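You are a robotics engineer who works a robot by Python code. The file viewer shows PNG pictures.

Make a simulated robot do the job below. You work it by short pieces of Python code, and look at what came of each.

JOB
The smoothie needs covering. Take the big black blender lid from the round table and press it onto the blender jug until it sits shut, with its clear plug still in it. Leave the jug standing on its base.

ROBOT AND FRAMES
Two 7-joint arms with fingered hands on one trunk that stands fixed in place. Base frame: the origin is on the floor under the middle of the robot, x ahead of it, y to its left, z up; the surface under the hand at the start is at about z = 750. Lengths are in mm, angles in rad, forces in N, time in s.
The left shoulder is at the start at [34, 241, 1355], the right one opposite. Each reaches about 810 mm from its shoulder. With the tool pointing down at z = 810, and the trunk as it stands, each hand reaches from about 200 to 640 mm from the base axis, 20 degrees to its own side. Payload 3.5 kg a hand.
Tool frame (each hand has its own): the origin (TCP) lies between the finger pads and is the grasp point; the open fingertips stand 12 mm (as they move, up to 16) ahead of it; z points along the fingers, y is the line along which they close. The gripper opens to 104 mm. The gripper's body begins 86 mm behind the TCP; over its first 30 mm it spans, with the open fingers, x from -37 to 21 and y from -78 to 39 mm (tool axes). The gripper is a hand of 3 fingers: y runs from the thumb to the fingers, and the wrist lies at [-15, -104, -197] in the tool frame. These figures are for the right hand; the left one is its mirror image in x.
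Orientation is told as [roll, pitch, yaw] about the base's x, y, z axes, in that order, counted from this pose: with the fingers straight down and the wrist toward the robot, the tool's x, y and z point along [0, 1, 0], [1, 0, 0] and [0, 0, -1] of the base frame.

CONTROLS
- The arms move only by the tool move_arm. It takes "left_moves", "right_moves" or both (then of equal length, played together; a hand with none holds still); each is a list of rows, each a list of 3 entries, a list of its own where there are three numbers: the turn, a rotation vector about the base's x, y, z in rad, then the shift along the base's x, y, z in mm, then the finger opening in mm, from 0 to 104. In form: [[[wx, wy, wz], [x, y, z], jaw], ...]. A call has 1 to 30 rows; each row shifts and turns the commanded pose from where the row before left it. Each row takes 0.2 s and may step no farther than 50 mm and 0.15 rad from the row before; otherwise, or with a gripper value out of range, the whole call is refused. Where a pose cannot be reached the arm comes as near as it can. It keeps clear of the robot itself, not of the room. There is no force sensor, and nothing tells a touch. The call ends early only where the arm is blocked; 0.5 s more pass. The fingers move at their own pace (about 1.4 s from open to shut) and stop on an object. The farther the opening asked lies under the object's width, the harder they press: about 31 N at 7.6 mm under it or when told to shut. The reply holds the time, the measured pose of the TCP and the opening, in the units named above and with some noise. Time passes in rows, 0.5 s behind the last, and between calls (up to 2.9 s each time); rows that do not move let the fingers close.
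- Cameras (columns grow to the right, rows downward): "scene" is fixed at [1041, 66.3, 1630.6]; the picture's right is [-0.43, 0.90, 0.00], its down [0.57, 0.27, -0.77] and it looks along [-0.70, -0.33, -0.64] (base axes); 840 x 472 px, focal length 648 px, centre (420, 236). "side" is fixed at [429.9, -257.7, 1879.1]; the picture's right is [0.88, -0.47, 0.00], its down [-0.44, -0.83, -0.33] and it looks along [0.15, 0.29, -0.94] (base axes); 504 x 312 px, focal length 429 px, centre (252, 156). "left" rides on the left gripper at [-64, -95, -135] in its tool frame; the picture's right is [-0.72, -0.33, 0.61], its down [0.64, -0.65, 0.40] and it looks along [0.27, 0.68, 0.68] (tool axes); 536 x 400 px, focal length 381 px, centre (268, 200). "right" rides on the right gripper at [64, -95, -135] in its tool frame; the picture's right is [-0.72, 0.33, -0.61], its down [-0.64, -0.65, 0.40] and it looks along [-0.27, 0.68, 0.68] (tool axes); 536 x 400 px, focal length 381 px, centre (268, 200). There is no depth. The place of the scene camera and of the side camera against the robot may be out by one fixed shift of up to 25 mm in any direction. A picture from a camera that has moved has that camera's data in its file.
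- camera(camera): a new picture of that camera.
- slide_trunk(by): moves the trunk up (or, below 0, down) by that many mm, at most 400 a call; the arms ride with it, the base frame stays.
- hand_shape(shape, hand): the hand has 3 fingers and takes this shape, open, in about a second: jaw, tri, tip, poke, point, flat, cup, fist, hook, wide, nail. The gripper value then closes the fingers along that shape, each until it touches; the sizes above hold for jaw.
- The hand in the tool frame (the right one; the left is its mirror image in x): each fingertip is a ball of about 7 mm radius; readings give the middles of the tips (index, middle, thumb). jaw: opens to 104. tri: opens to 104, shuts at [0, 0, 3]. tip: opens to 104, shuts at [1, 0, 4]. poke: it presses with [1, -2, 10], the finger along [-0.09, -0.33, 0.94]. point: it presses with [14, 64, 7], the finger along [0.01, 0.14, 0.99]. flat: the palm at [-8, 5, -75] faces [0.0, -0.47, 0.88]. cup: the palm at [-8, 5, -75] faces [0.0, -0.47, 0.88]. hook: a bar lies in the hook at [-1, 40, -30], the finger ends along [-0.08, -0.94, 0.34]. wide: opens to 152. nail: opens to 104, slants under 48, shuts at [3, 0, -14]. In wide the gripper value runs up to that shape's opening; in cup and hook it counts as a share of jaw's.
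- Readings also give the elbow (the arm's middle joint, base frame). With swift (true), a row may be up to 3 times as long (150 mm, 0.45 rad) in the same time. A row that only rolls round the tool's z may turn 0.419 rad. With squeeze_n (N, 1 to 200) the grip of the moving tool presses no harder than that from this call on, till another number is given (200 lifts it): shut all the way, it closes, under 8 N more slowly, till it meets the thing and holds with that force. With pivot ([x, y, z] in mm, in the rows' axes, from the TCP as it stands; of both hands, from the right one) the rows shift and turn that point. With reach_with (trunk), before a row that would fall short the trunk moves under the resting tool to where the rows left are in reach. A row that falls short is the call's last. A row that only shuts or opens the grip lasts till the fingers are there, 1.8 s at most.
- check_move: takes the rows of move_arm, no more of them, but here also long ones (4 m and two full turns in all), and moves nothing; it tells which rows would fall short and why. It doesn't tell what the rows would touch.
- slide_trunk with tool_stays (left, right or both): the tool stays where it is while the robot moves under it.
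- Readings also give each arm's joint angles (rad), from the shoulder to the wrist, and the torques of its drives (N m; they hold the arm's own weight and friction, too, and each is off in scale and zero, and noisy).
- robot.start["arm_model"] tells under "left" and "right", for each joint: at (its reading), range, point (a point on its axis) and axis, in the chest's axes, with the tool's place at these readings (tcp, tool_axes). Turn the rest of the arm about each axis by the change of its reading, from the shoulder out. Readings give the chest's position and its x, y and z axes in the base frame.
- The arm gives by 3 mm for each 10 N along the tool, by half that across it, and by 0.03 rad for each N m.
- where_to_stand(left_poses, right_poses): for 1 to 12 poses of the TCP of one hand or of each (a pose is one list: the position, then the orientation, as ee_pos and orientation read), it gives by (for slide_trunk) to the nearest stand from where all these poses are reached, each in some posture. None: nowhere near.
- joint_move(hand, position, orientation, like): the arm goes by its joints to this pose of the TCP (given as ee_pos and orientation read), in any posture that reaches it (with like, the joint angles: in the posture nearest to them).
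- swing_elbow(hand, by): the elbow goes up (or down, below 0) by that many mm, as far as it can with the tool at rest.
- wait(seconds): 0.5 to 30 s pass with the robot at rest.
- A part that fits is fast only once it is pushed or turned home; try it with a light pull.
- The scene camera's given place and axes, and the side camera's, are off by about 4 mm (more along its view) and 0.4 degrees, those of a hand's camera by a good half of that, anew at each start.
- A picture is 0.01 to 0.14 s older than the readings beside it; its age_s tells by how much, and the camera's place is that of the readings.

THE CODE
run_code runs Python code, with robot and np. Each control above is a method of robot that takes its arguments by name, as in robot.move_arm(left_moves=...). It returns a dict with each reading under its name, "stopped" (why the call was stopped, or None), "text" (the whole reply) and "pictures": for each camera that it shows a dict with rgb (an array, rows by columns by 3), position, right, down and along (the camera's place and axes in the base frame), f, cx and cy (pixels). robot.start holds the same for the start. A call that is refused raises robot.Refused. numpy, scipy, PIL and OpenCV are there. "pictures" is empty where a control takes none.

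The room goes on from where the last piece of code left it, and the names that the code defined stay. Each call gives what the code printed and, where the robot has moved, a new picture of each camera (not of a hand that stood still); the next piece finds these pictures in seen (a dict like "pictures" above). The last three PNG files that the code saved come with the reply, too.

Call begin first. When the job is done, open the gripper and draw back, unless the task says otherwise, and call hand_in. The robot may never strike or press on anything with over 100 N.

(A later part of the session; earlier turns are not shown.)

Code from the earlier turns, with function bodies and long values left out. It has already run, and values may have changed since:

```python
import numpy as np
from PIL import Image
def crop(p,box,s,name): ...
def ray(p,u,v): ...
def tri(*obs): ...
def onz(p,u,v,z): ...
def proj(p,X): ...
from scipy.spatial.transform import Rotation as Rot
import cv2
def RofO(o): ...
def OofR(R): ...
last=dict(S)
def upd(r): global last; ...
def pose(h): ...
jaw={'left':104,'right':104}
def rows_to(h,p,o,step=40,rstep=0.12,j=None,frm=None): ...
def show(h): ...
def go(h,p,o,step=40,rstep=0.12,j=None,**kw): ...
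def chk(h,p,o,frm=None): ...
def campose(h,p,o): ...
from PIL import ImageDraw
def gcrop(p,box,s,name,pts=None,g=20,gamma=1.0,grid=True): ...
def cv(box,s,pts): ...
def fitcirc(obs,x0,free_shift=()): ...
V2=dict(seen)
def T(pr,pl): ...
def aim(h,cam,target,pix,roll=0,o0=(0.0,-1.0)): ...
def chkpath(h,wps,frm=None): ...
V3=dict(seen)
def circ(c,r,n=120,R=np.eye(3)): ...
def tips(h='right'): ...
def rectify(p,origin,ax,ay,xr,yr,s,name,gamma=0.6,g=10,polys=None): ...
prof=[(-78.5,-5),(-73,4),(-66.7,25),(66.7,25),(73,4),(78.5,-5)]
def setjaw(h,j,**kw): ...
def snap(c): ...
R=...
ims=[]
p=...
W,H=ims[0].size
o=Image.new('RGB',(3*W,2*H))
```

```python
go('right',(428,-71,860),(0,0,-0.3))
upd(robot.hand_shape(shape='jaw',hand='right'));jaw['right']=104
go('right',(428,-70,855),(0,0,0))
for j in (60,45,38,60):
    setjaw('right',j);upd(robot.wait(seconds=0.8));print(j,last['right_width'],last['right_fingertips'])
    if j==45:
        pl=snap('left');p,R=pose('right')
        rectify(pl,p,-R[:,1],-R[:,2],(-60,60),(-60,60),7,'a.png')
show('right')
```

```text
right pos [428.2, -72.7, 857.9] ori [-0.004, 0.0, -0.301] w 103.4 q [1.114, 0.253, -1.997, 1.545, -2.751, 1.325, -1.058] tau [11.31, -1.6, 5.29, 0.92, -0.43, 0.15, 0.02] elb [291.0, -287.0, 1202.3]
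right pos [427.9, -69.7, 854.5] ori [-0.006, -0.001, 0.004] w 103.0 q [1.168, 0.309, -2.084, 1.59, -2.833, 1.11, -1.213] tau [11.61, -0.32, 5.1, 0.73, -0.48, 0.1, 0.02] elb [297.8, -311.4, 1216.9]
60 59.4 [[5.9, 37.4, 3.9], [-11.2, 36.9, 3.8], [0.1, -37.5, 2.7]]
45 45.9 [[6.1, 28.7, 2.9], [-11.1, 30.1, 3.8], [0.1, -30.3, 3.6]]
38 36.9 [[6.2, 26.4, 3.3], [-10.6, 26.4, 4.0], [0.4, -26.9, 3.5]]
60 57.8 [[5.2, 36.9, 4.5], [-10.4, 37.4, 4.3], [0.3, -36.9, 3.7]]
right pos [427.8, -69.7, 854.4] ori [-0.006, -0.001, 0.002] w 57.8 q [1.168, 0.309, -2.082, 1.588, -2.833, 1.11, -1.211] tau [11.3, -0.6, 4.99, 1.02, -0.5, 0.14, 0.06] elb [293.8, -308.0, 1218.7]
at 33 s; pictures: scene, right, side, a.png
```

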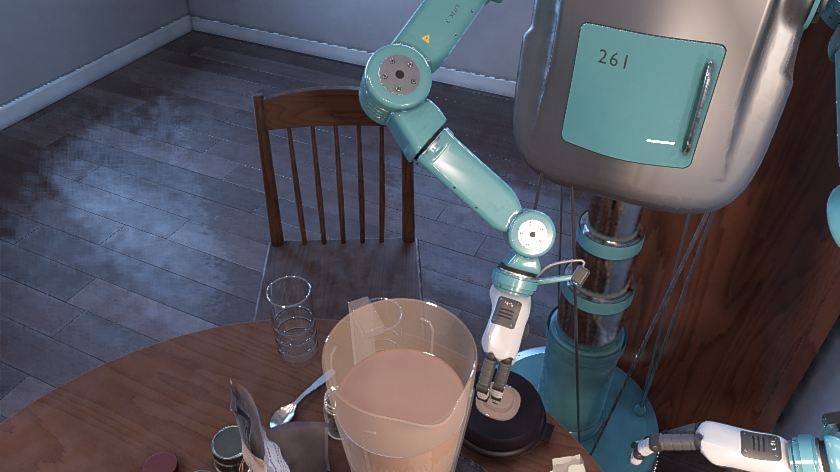

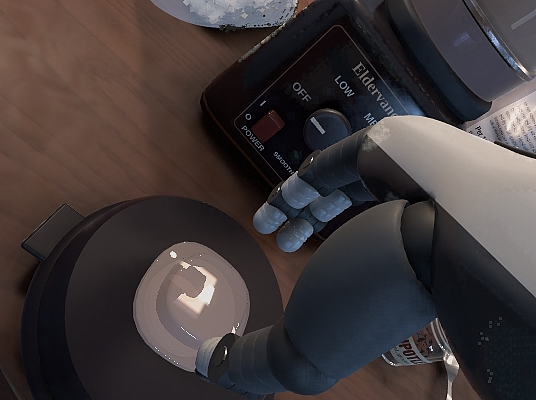

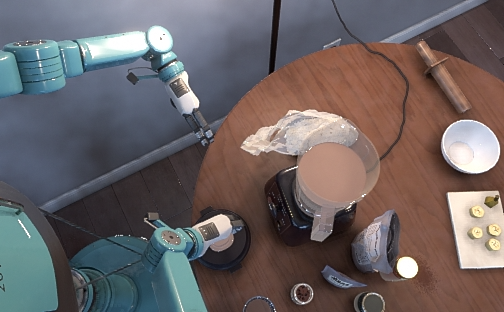

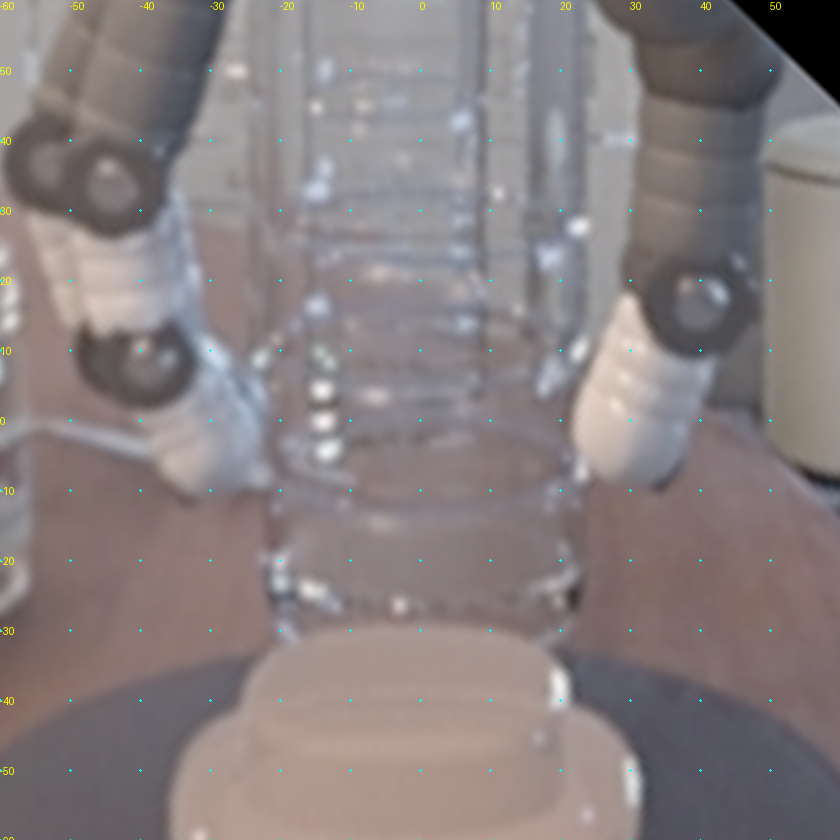

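```python
go('right',(429,-69,830),(0,0,0),step=15)
go('right',(429,-69,815),(0,0,0),step=6)
pl=snap('left');p,R=pose('right')
rectify(pl,p,-R[:,1],-R[:,2],(-85,85),(-70,50),7,'a.png')
```

```text
right pos [428.9, -68.9, 830.3] ori [0.002, 0.003, 0.004] w 57.8 q [1.117, 0.281, -2.089, 1.494, -2.861, 1.051, -1.199] tau [11.12, -0.98, 4.91, 1.2, -0.56, 0.11, 0.12] elb [291.5, -299.7, 1201.7]
right pos [429.6, -69.9, 815.7] ori [0.004, 0.002, -0.006] w 57.8 q [1.126, 0.236, -2.164, 1.433, -2.857, 1.012, -1.124] tau [11.48, -1.08, 4.67, 0.56, -0.34, 0.13, 0.04] elb [292.9, -289.3, 1202.8]
at 35 s; pictures: scene, right, side, a.png
```

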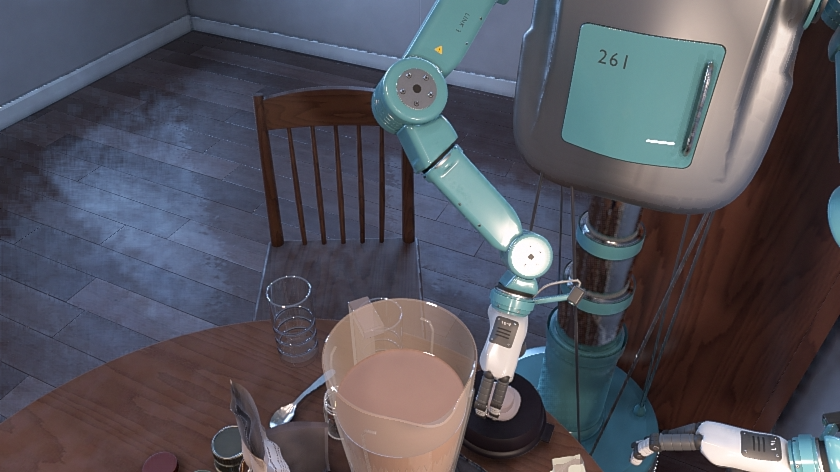

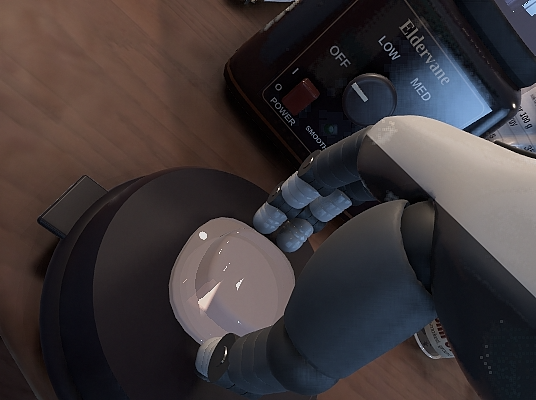

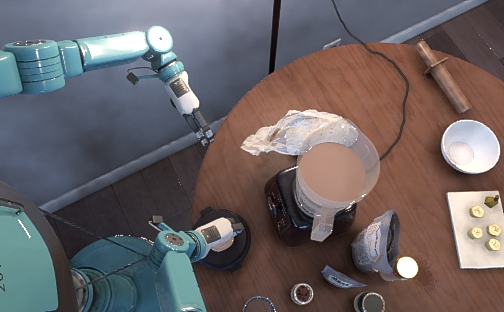

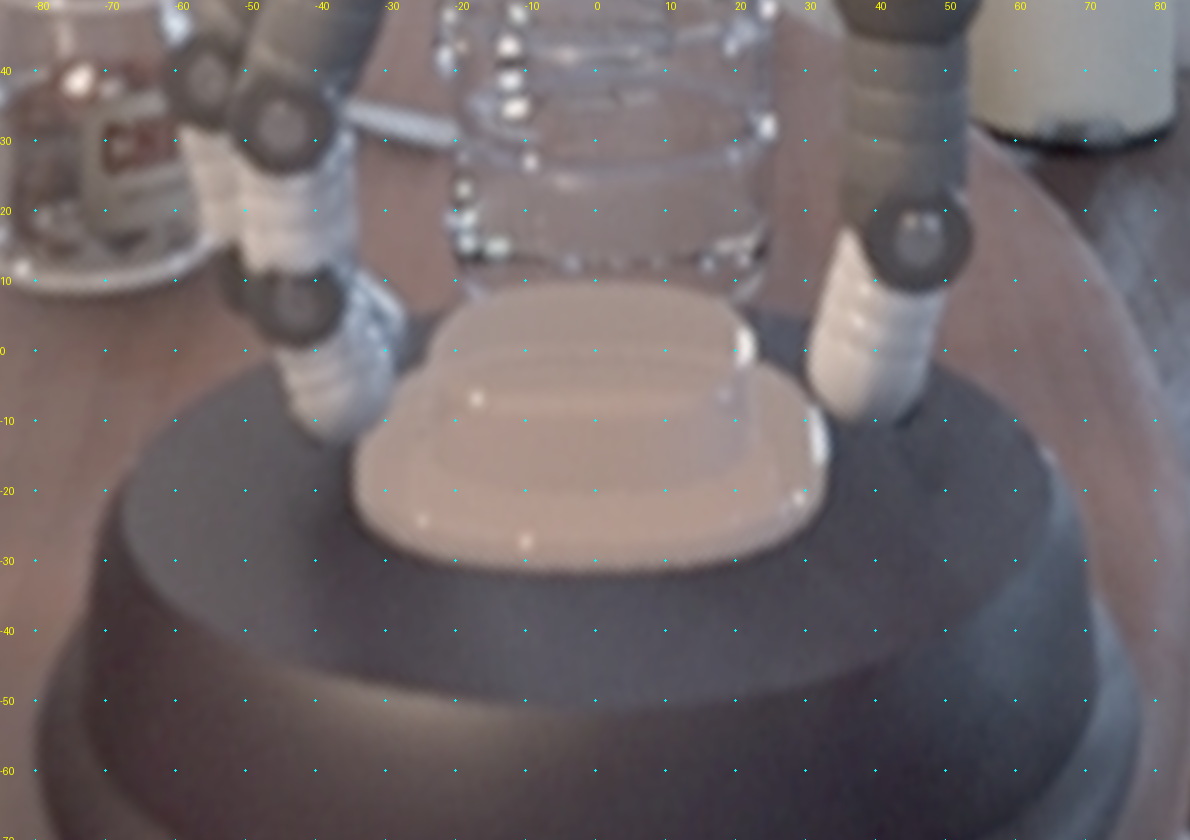

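```python
def rel(h,d,w=(0,0,0),n=1,j=None,**kw):
    if j is not None: jaw[h]=j
    rows=[[(np.array(w,float)/n).tolist(),(np.array(d,float)/n).tolist(),float(jaw[h])] for _ in range(n)]
    r=upd(robot.move_arm(**{h+'_moves':rows},**kw));show(h);return r
rel('right',(0,0.5,-1.5))
setjaw('right',0,squeeze_n=30);upd(robot.wait(seconds=0.8));show('right');print(last['right_fingertips'])
pl0=snap('left');pr0=snap('right');p,R=pose('right')
rectify(pl0,(428,-71,750),(-1,0,0),(0,0,1),(-100,100),(-40,110),5,'a.png')
rel('right',(0,0,8),n=4);print(last['right_fingertips'])
pl=snap('left')
rectify(pl,(428,-71,750),(-1,0,0),(0,0,1),(-100,100),(-40,110),5,'b.png')
```

```text
right pos [428.1, -67.5, 813.2] ori [0.002, 0.002, -0.006] w 57.8 q [1.121, 0.23, -2.164, 1.424, -2.859, 1.011, -1.124] tau [10.88, -1.5, 4.73, 0.73, -0.54, 0.24, 0.07] elb [290.8, -287.2, 1200.5]
right pos [427.7, -67.7, 815.5] ori [0.003, -0.004, -0.009] w 36.4 q [1.121, 0.232, -2.162, 1.429, -2.862, 1.018, -1.121] tau [10.86, -1.15, 4.33, 0.22, -0.41, 0.05, 0.02] elb [288.8, -287.5, 1203.8]
[[6.8, 27.8, 3.2], [-11.1, 28.3, 2.9], [0.2, -24.7, 3.3]]
right pos [427.8, -69.1, 820.6] ori [0.004, 0.001, -0.008] w 36.4 q [1.138, 0.243, -2.161, 1.456, -2.848, 1.025, -1.129] tau [12.46, -0.56, 5.24, 1.11, -0.51, 0.31, 0.04] elb [291.6, -292.9, 1205.3]
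[[6.8, 27.8, 3.2], [-11.2, 28.5, 3.0], [0.2, -25.7, 3.1]]
at 39 s; pictures: scene, right, side, a.png, b.png
```

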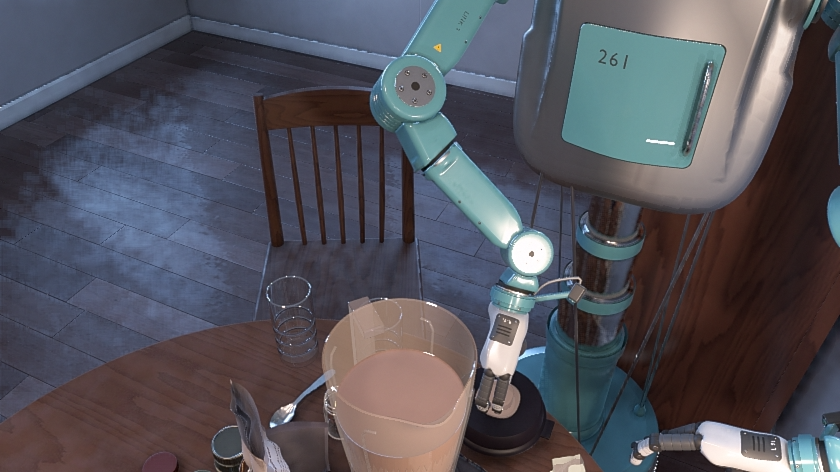

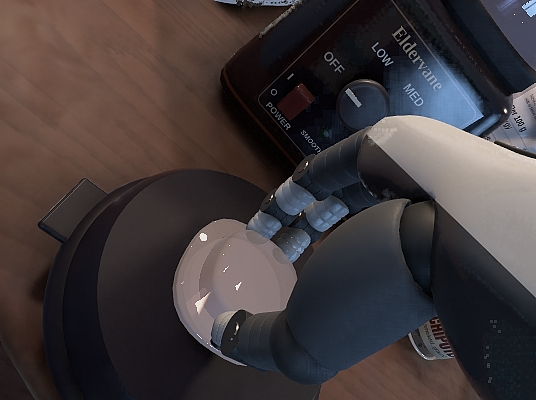

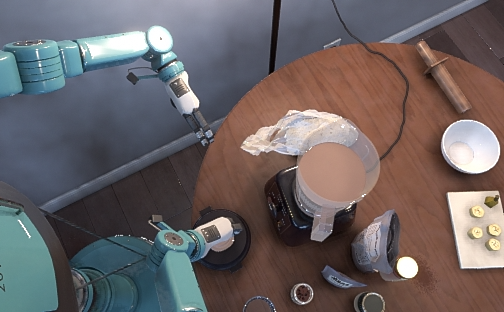

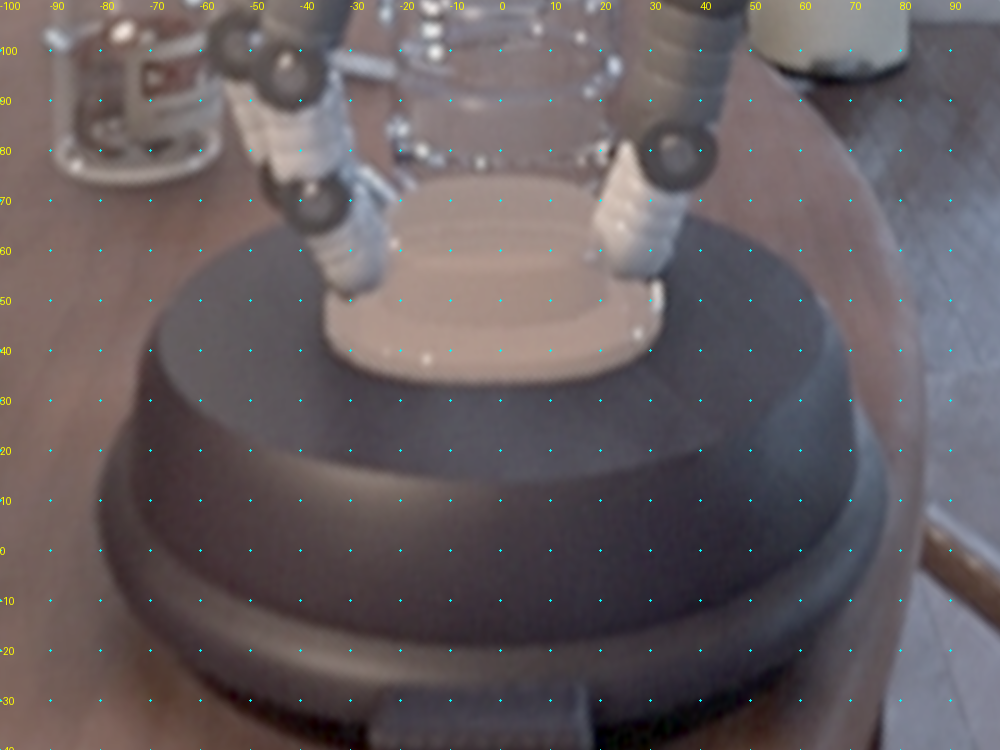

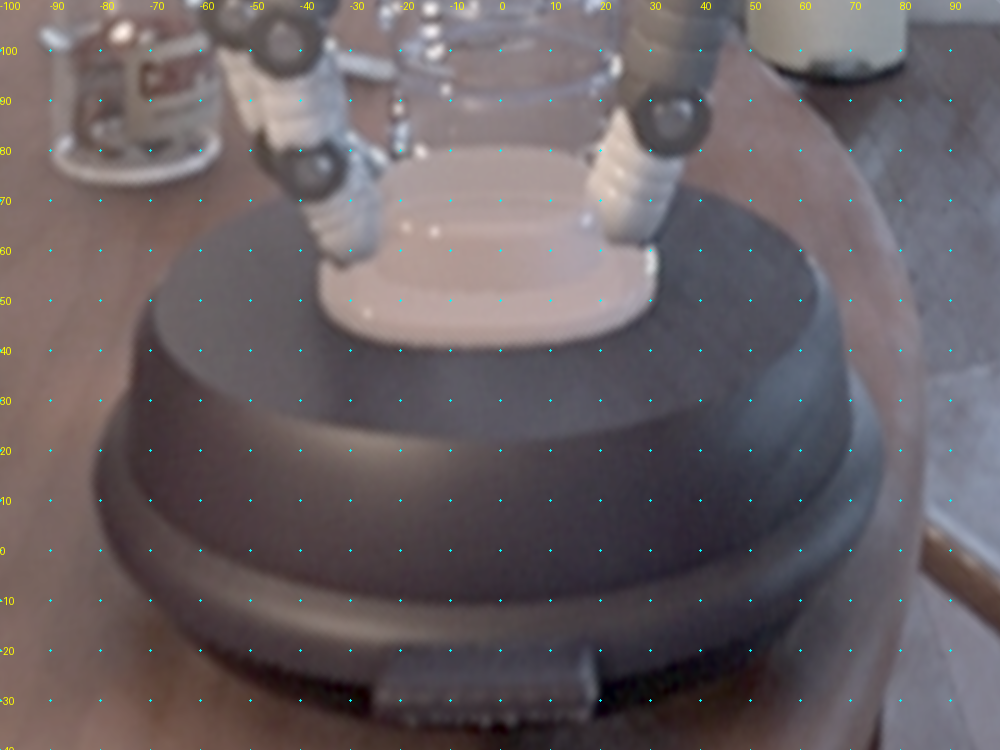

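```python
pa=snap('right')
rel('right',(0,0,10),n=2)
upd(robot.wait(seconds=5));show('right');print(last['right_fingertips'])
pb=snap('right');pl=snap('left')
rectify(pl,(428,-71,750),(-1,0,0),(0,0,1),(-100,100),(-40,110),5,'b.png')
def g(p,gm=0.6): return (255*(p['rgb']/255.)**gm).astype(np.uint8)
def cmp(ps,box,s,name):
    ims=[Image.fromarray(g(p)).crop(box) for p in ps];W,H=ims[0].size
    o=Image.new('RGB',(W*len(ims),H))
    for i,im in enumerate(ims): o.paste(im,(i*W,0))
    o.resize((int(o.width*s),int(o.height*s)),Image.BICUBIC).save(name)
cmp([pr0,pa,pb],(20,150,330,400),1.7,'a.png')
```

```text
right pos [427.5, -67.2, 832.2] ori [0.002, 0.001, -0.008] w 36.3 q [1.161, 0.255, -2.155, 1.501, -2.836, 1.051, -1.134] tau [12.16, -0.68, 5.36, 0.93, -0.51, 0.21, 0.04] elb [293.7, -292.7, 1212.2]
right pos [427.4, -67.2, 831.9] ori [0.004, 0.001, -0.008] w 36.3 q [1.161, 0.255, -2.155, 1.501, -2.836, 1.049, -1.134] tau [11.83, -0.96, 5.35, 0.93, -0.61, 0.23, 0.06] elb [295.5, -294.6, 1211.2]
[[4.6, 27.7, 3.6], [-10.8, 27.9, 3.1], [0.9, -24.7, 2.8]]
at 45 s; pictures: scene, right, side, b.png, a.png
```

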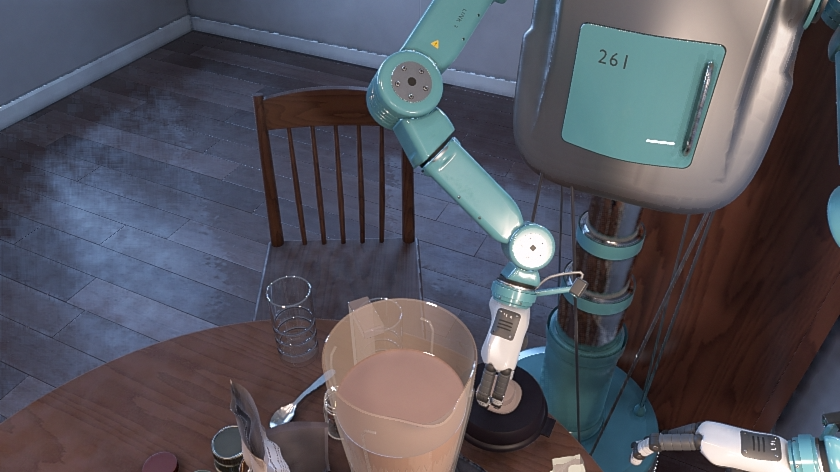

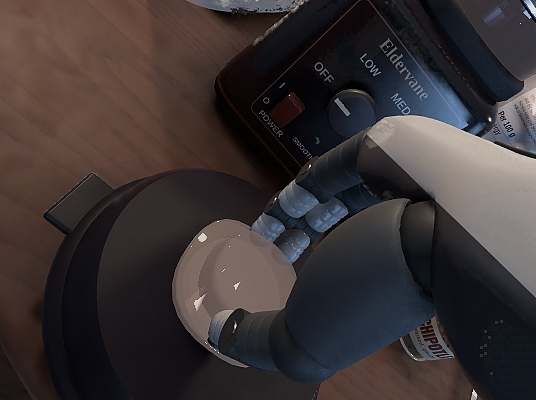

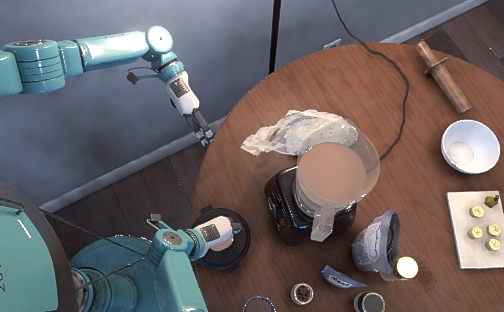

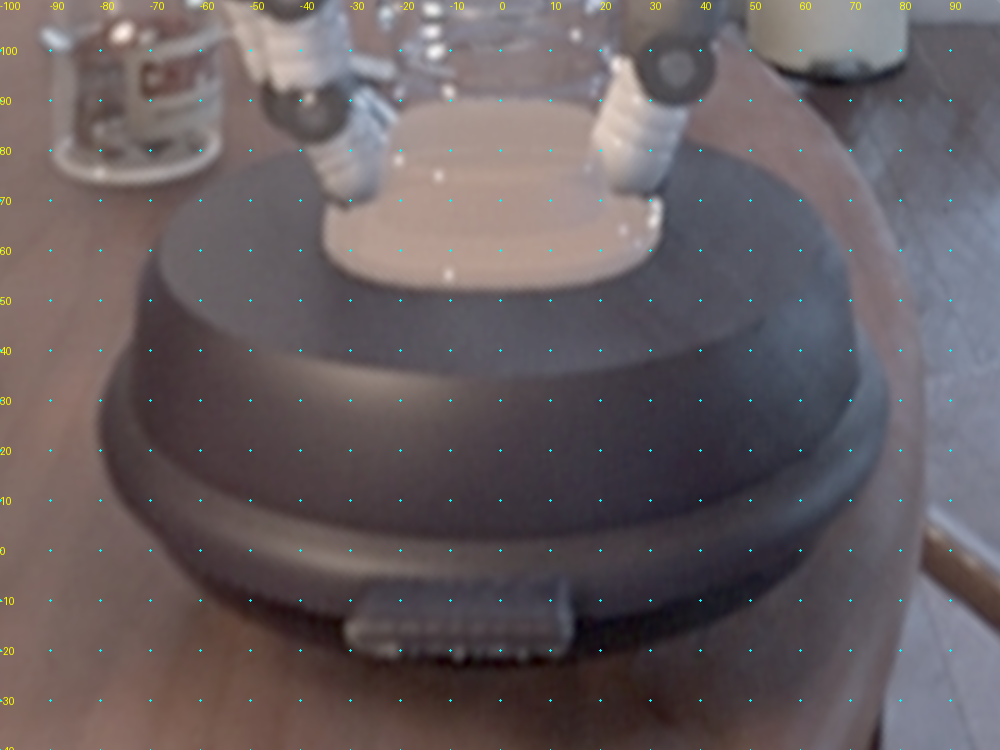

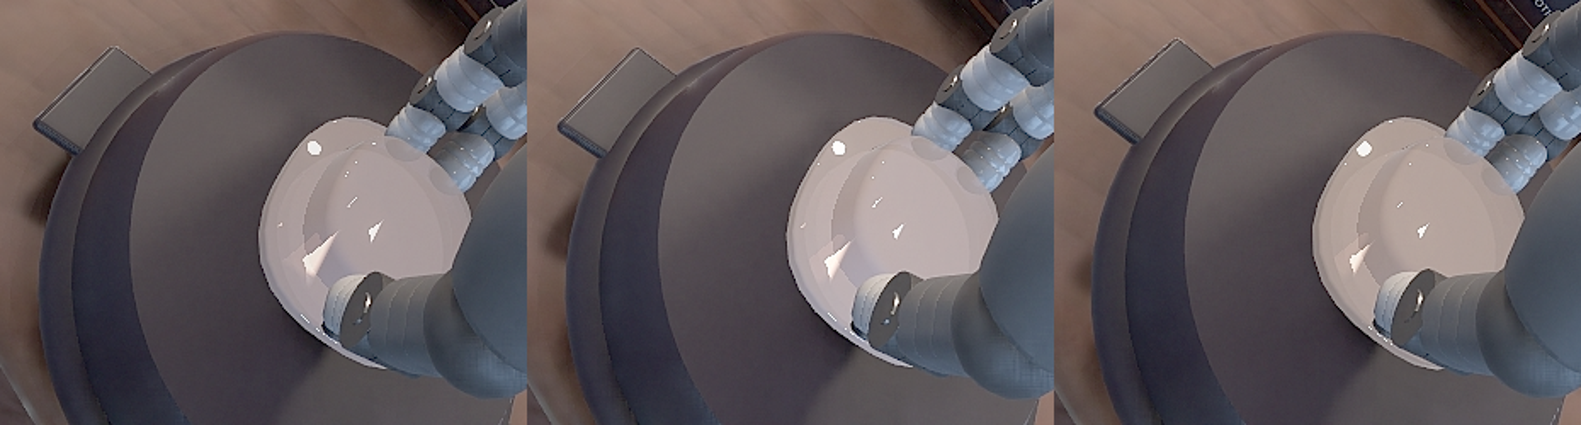

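```python
ps=[pb]
for i in range(2):
    upd(robot.wait(seconds=4));ps.append(snap('right'));print(last['t'],last['right_width'],last['right_fingertips'])
pl=snap('left')
rectify(pl,(428,-71,750),(-1,0,0),(0,0,1),(-100,100),(-40,110),5,'b.png')
cmp(ps,(20,150,330,400),1.7,'a.png')
```

```text
48.8 36.2 [[4.6, 27.7, 3.6], [-11.2, 29.0, 3.0], [-1.5, -25.0, 3.1]]
52.8 36.2 [[4.6, 27.7, 3.6], [-11.2, 29.0, 3.0], [1.0, -25.0, 2.3]]
at 53 s; pictures: scene, side, b.png, a.png
```

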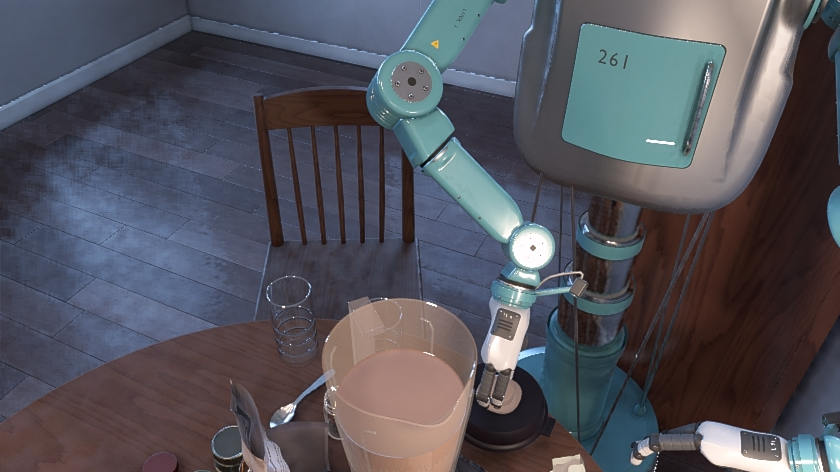

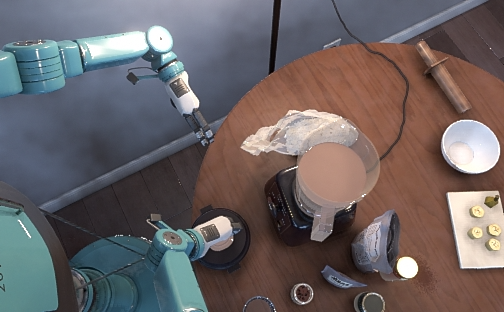

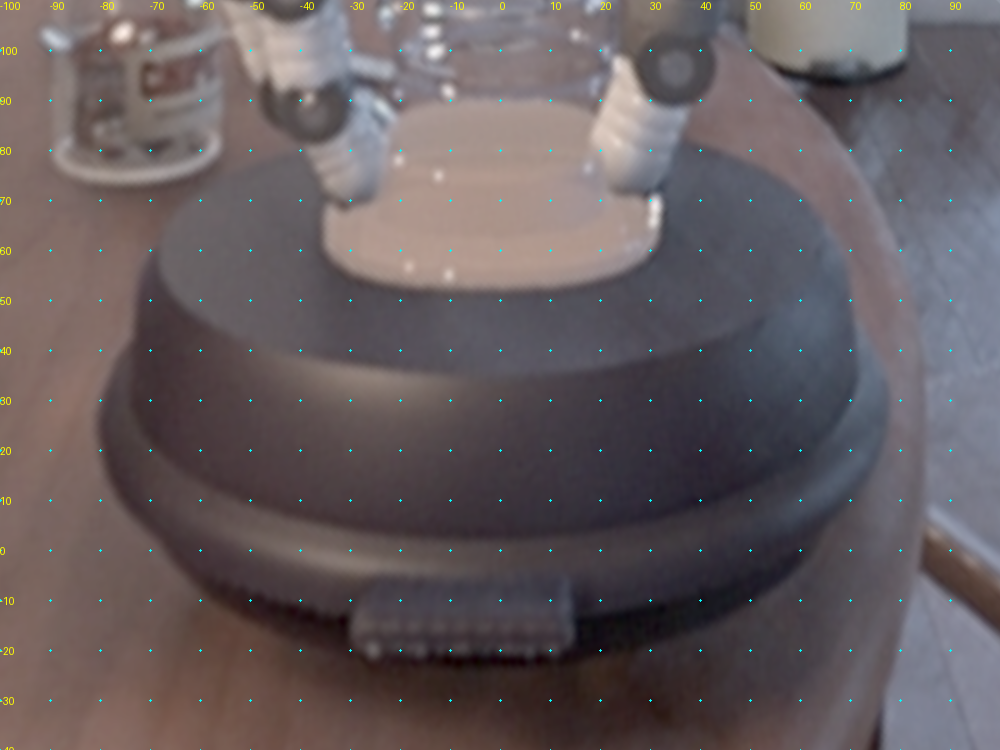

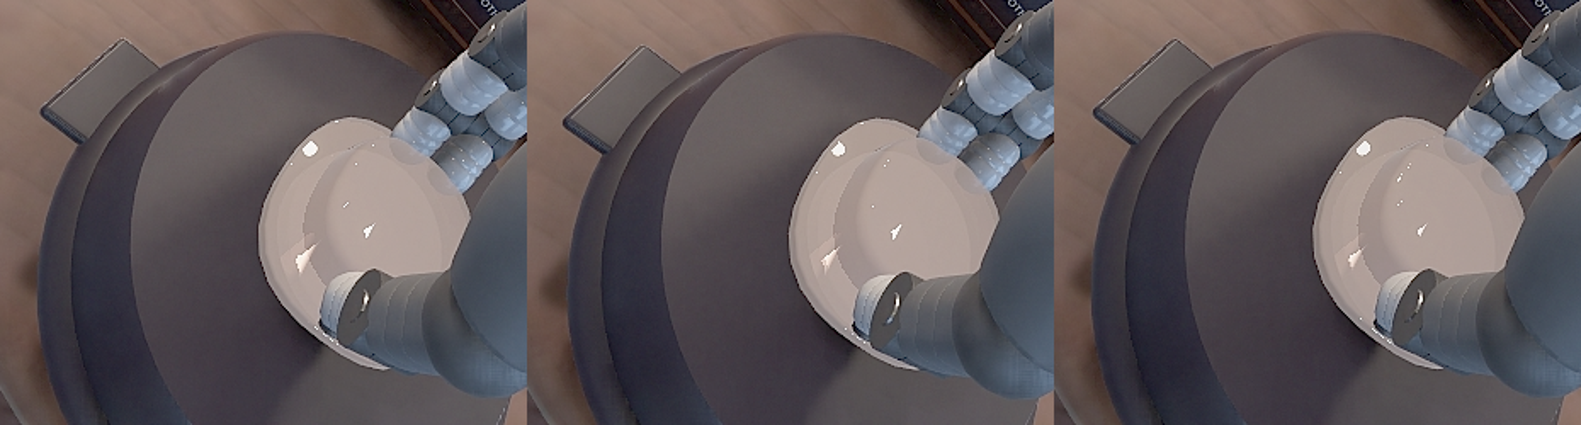

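```python
J=np.array([676,-110.5,1154.4])
for cam in [(640,270,1185),(600,270,1185)]:
  for pix in [(390,130),(410,170)]:
    p,o=aim('left',cam,J+[0,0,15],pix,o0=(-0.7,-1.4));print(cam,pix,p,np.round(o,2).tolist())
    chkpath('left',[((480,220,1050),(0,-0.5,-1.4)),(p,o)])
chkpath('right',[((428,-80,1000),(0,0,0)),((440,-100,1250),(0,0,0)),((676,-110,1250),(0,0,0)),((676,-110,1190),(0,0,0))])
```

```text
(640, 270, 1185) (390, 130) [ 730.5  119.7 1161.2] [0.0, -0.81, -1.4]
left hand would fall short: row 2 (row 2: the arm is stretched; short by 150.0 mm and 0.157 rad; no clear posture reaches the last pose from here; with reach_with the robot looks for a place from which the rows are in reach)
left fingertips at the last pose, as now bent (base frame): [[731.0, 77.0, 1202.0], [748.0, 79.0, 1202.0], [723.0, 158.0, 1118.0]]
(640, 270, 1185) (410, 170) [ 726.5  115.6 1178.7] [0.0, -0.92, -1.43]
left hand would fall short: row 2 (row 2: the arm is stretched; short by 155.0 mm and 0.209 rad; no clear posture reaches the last pose from here; with reach_with the robot looks for a place from which the rows are in reach)
left fingertips at the last pose, as now bent (base frame): [[725.0, 77.0, 1224.0], [742.0, 78.0, 1224.0], [721.0, 149.0, 1132.0]]
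(600, 270, 1185) (390, 130) [ 705.4  129.8 1161.3] [0.0, -0.81, -1.3]
left hand would fall short: row 2 (row 2: the arm is stretched; short by 105.0 mm and 0.122 rad; the last pose is in reach with the trunk moved by -250.0 mm; with reach_with the robot looks for a place from which the rows are in reach)
left fingertips at the last pose, as now bent (base frame): [[710.0, 87.0, 1202.0], [727.0, 91.0, 1202.0], [694.0, 167.0, 1118.0]]
(600, 270, 1185) (410, 170) [ 701.9  125.3 1178.8] [0.0, -0.92, -1.33]
left hand would fall short: row 2 (row 2: the arm is stretched; short by 109.0 mm and 0.175 rad; the last pose is in reach with the trunk moved by -250.0 mm; with reach_with the robot looks for a place from which the rows are in reach)
left fingertips at the last pose, as now bent (base frame): [[704.0, 87.0, 1224.0], [721.0, 90.0, 1224.0], [692.0, 158.0, 1132.0]]
every row is in reach
right fingertips at the last pose, as now bent (base frame): [[705.0, -106.0, 1186.0], [706.0, -122.0, 1187.0], [652.0, -111.0, 1187.0]]
at 53 s; pictures: scene, side
```

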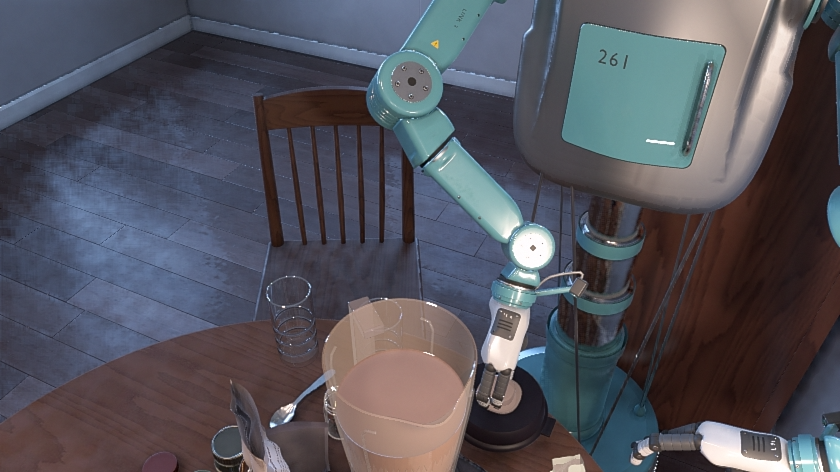

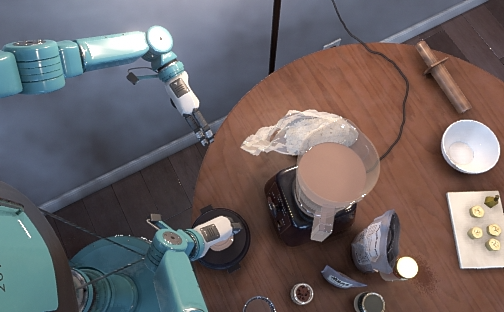

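```python
for cam in [(490,190,1175),(460,170,1175)]:
  for pix in [(380,130),(400,160)]:
    p,o=aim('left',cam,J+[0,0,15],pix,o0=(-0.7,-1.0));print(cam,pix,p,np.round(o,2).tolist())
    chkpath('left',[((470,200,1050),(0,-0.5,-1.3)),(p,o)])
```

```text
(490, 190, 1175) (380, 130) [ 636.3   92.8 1152.7] [0.0, -0.82, -0.96]
every row is in reach
left fingertips at the last pose, as now bent (base frame): [[655.0, 55.0, 1194.0], [669.0, 64.0, 1194.0], [613.0, 124.0, 1109.0]]
(490, 190, 1175) (400, 160) [ 635.8   89.9 1167.2] [0.0, -0.91, -0.97]
every row is in reach
left fingertips at the last pose, as now bent (base frame): [[652.0, 55.0, 1212.0], [666.0, 64.0, 1212.0], [615.0, 118.0, 1121.0]]
(460, 170, 1175) (380, 130) [ 615.4   88.2 1152.7] [0.0, -0.82, -0.86]
every row is in reach
left fingertips at the last pose, as now bent (base frame): [[637.0, 53.0, 1194.0], [651.0, 63.0, 1194.0], [589.0, 117.0, 1109.0]]
(460, 170, 1175) (400, 160) [ 615.2   85.2 1167.2] [0.0, -0.91, -0.87]
every row is in reach
left fingertips at the last pose, as now bent (base frame): [[634.0, 52.0, 1212.0], [648.0, 62.0, 1212.0], [592.0, 111.0, 1121.0]]
at 53 s; pictures: scene, side
```

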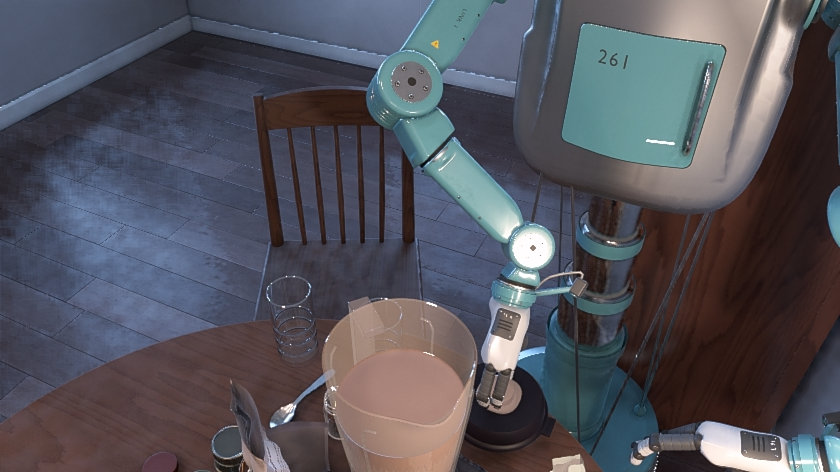

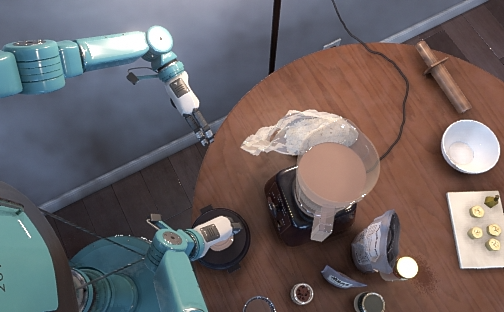

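```python
LP,LO=aim('left',(490,190,1170),J+[0,0,15],(400,160),o0=(-0.7,-1.0))
go('left',(470,200,1050),(0,-0.5,-1.3))
go('left',LP,LO,step=25)
upd(robot.wait(seconds=0.5))
pl=snap('left');V4={'left':pl,'scene':snap('scene'),'side':snap('side')}
def sideview(p,c,xr,yr,s,name,**kw):
    d=np.array(c)-p['position'];d[2]=0;d/=np.linalg.norm(d)
    ax=np.array([d[1],-d[0],0]);return ax,rectify(p,c,ax,(0,0,1),xr,yr,s,name,**kw)
ax,_=sideview(pl,J,(-120,120),(-90,60),5,'a.png',gamma=0.9);print(ax,pl['position'])
```

```text
left pos [467.2, 195.9, 1050.1] ori [-0.001, -0.499, -1.294] w 103.7 q [0.609, 0.88, -0.691, 1.524, 2.07, -0.976, -1.286] tau [11.79, 8.83, 7.47, 3.47, 0.58, 0.2, 0.05] elb [162.5, 461.2, 1193.1]
left pos [639.2, 94.3, 1163.0] ori [0.0, -0.921, -0.973] w 103.7 q [0.855, 0.415, -0.581, 1.136, 2.075, -0.696, -1.33] tau [16.4, 0.99, 4.95, 5.84, 0.64, 0.3, 0.15] elb [254.8, 346.5, 1180.4]
[-0.9 -0.5  0. ] [ 491.8  193.8 1169.6]
at 57 s; pictures: scene, left, side, a.png
```

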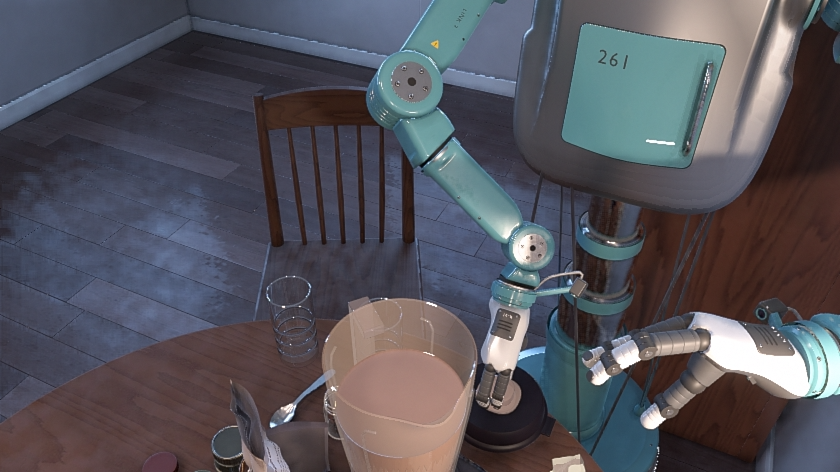

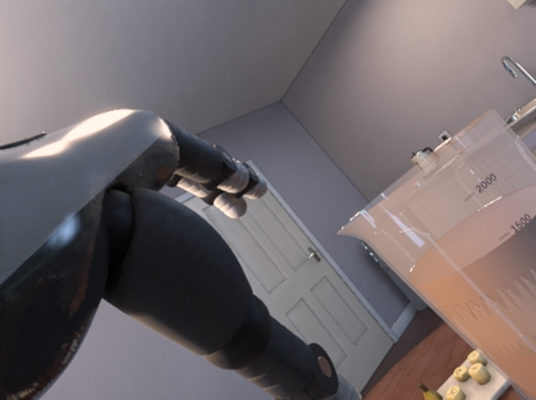

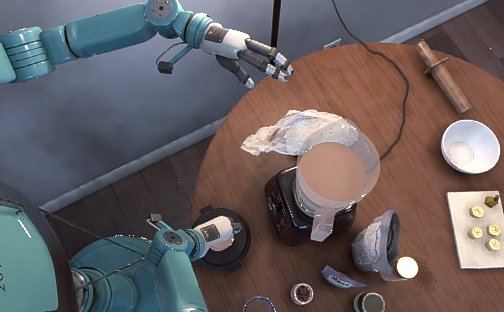

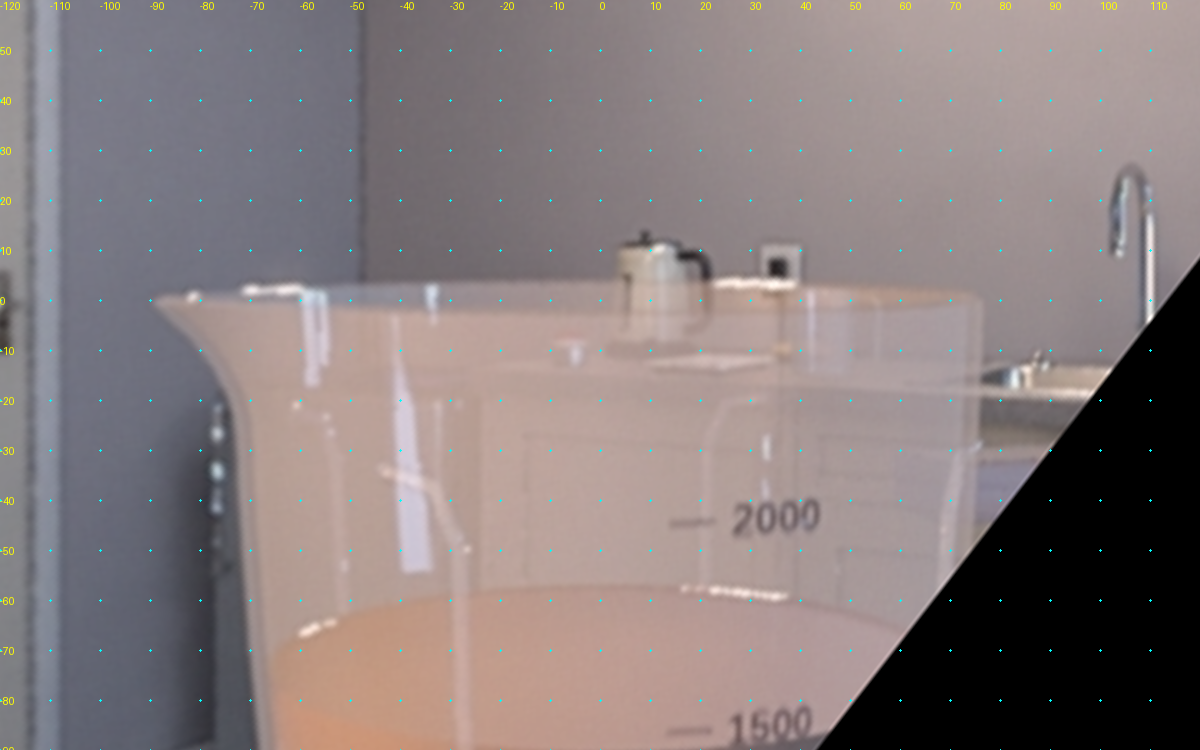

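```python
def smooth(h,p,o,vmax=20,**kw):
    p0,Ra=pose(h);Rb=RofO(o) if np.shape(o)==(3,) else o
    w=Rot.from_matrix(Rb@Ra.T).as_rotvec();d=np.array(p,float)-p0
    n=int(min(30,max(3,np.ceil(np.linalg.norm(d)/vmax)+3)))
    k=np.minimum(np.minimum(np.arange(1,n+1),np.arange(n,0,-1)),4).astype(float);k/=k.sum()
    r=upd(robot.move_arm(**{h+'_moves':[[(w*f).tolist(),(d*f).tolist(),float(jaw[h])] for f in k]},**kw));show(h);return r
smooth('right',(435,-80,1000),(0,0,0),vmax=16)
p1=snap('right');print(last['right_fingertips'])
assert last['right_width']>33
smooth('right',(450,-100,1250),(0,0,0),vmax=16)
p2=snap('right');print(last['right_fingertips'])
cmp([pb,p1,p2],(20,150,330,400),1.7,'a.png')
```

```text
right pos [436.8, -79.7, 999.9] ori [-0.003, 0.001, 0.0] w 36.2 q [1.525, 0.44, -2.035, 1.977, -2.541, 1.267, -1.271] tau [12.89, 0.1, 6.58, 0.6, -0.62, 0.18, 0.05] elb [315.8, -343.4, 1319.3]
[[4.6, 27.7, 3.6], [-11.2, 29.2, 3.6], [1.0, -25.0, 2.3]]
right pos [449.4, -99.4, 1249.4] ori [-0.003, 0.001, 0.0] w 36.2 q [2.042, 0.595, -1.724, 2.063, -1.861, 1.419, -1.637] tau [12.11, -0.47, 6.97, -1.9, -0.72, -0.07, 0.12] elb [277.6, -386.2, 1459.1]
[[4.6, 27.7, 3.6], [-11.2, 29.2, 3.6], [1.0, -25.0, 2.3]]
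at 65 s; pictures: scene, right, side, a.png
```

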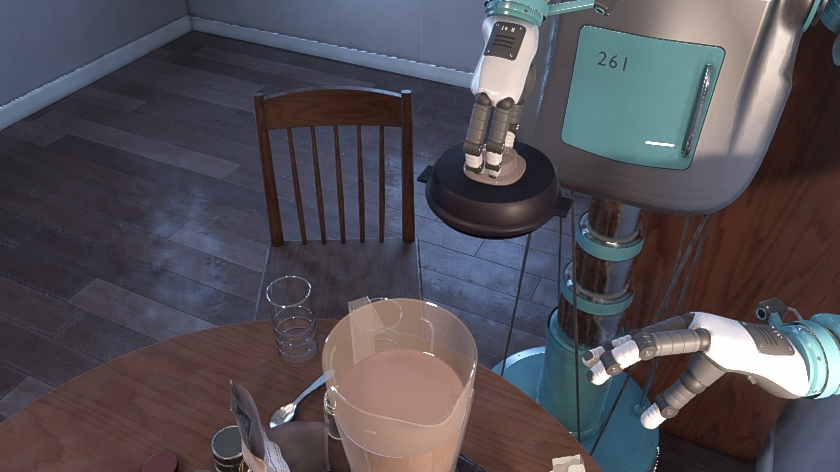

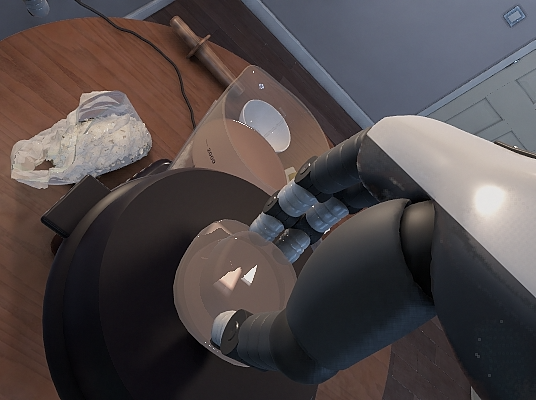

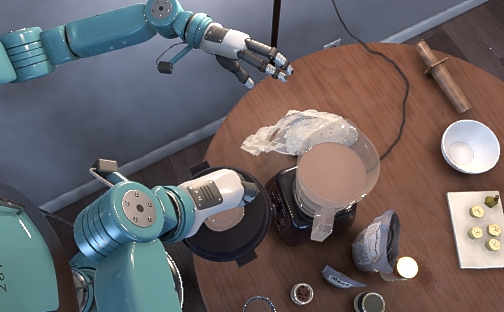

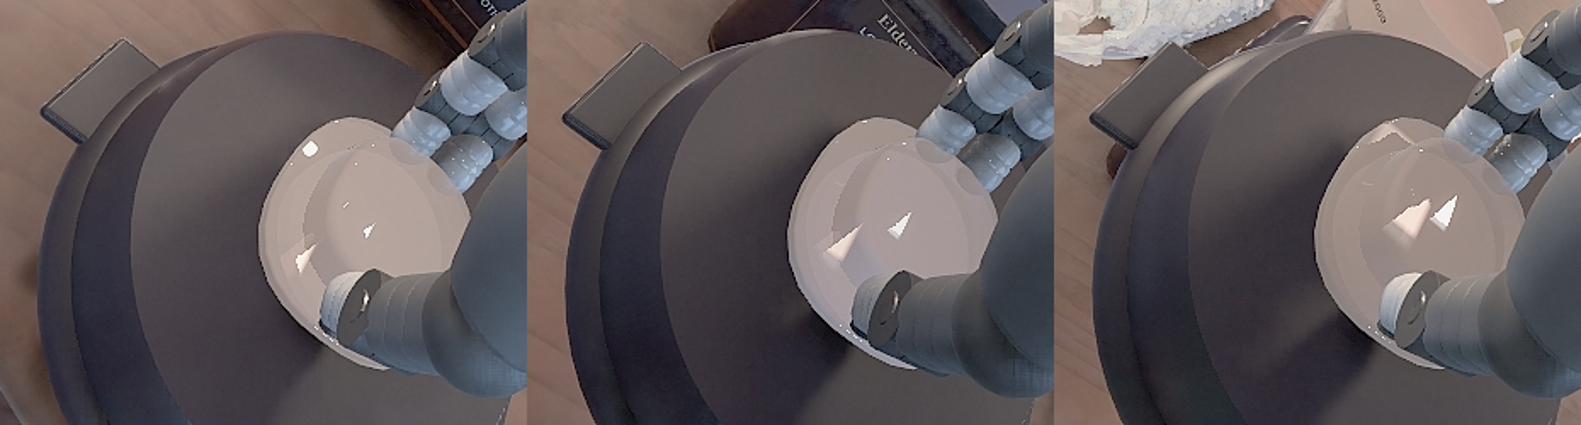

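```python
smooth('right',(675,-108,1250),(0,0,0.0),vmax=15)
upd(robot.wait(seconds=0.5));show('right')
V5={c:snap(c) for c in ('left','right','scene','side')}
sideview(V5['left'],J,(-110,110),(-40,110),5.5,'a.png',gamma=0.6)
gcrop(V5['scene'],(300,170,520,440),4.5,'b.png',gamma=0.7)
```

```text
right pos [673.5, -107.9, 1250.6] ori [0.006, -0.005, -0.001] w 36.1 q [1.834, 0.178, -1.7, 0.822, -1.756, 1.14, -2.429] tau [17.12, 0.35, 5.02, -1.17, -0.44, -0.69, 0.11] elb [332.2, -264.1, 1417.8]
right pos [673.5, -108.3, 1250.6] ori [0.006, -0.005, -0.001] w 36.1 q [1.834, 0.18, -1.7, 0.826, -1.758, 1.138, -2.426] tau [17.56, -0.48, 5.45, -1.67, -0.27, -0.53, 0.04] elb [332.2, -264.1, 1417.8]
at 70 s; pictures: scene, right, side, a.png, b.png
```

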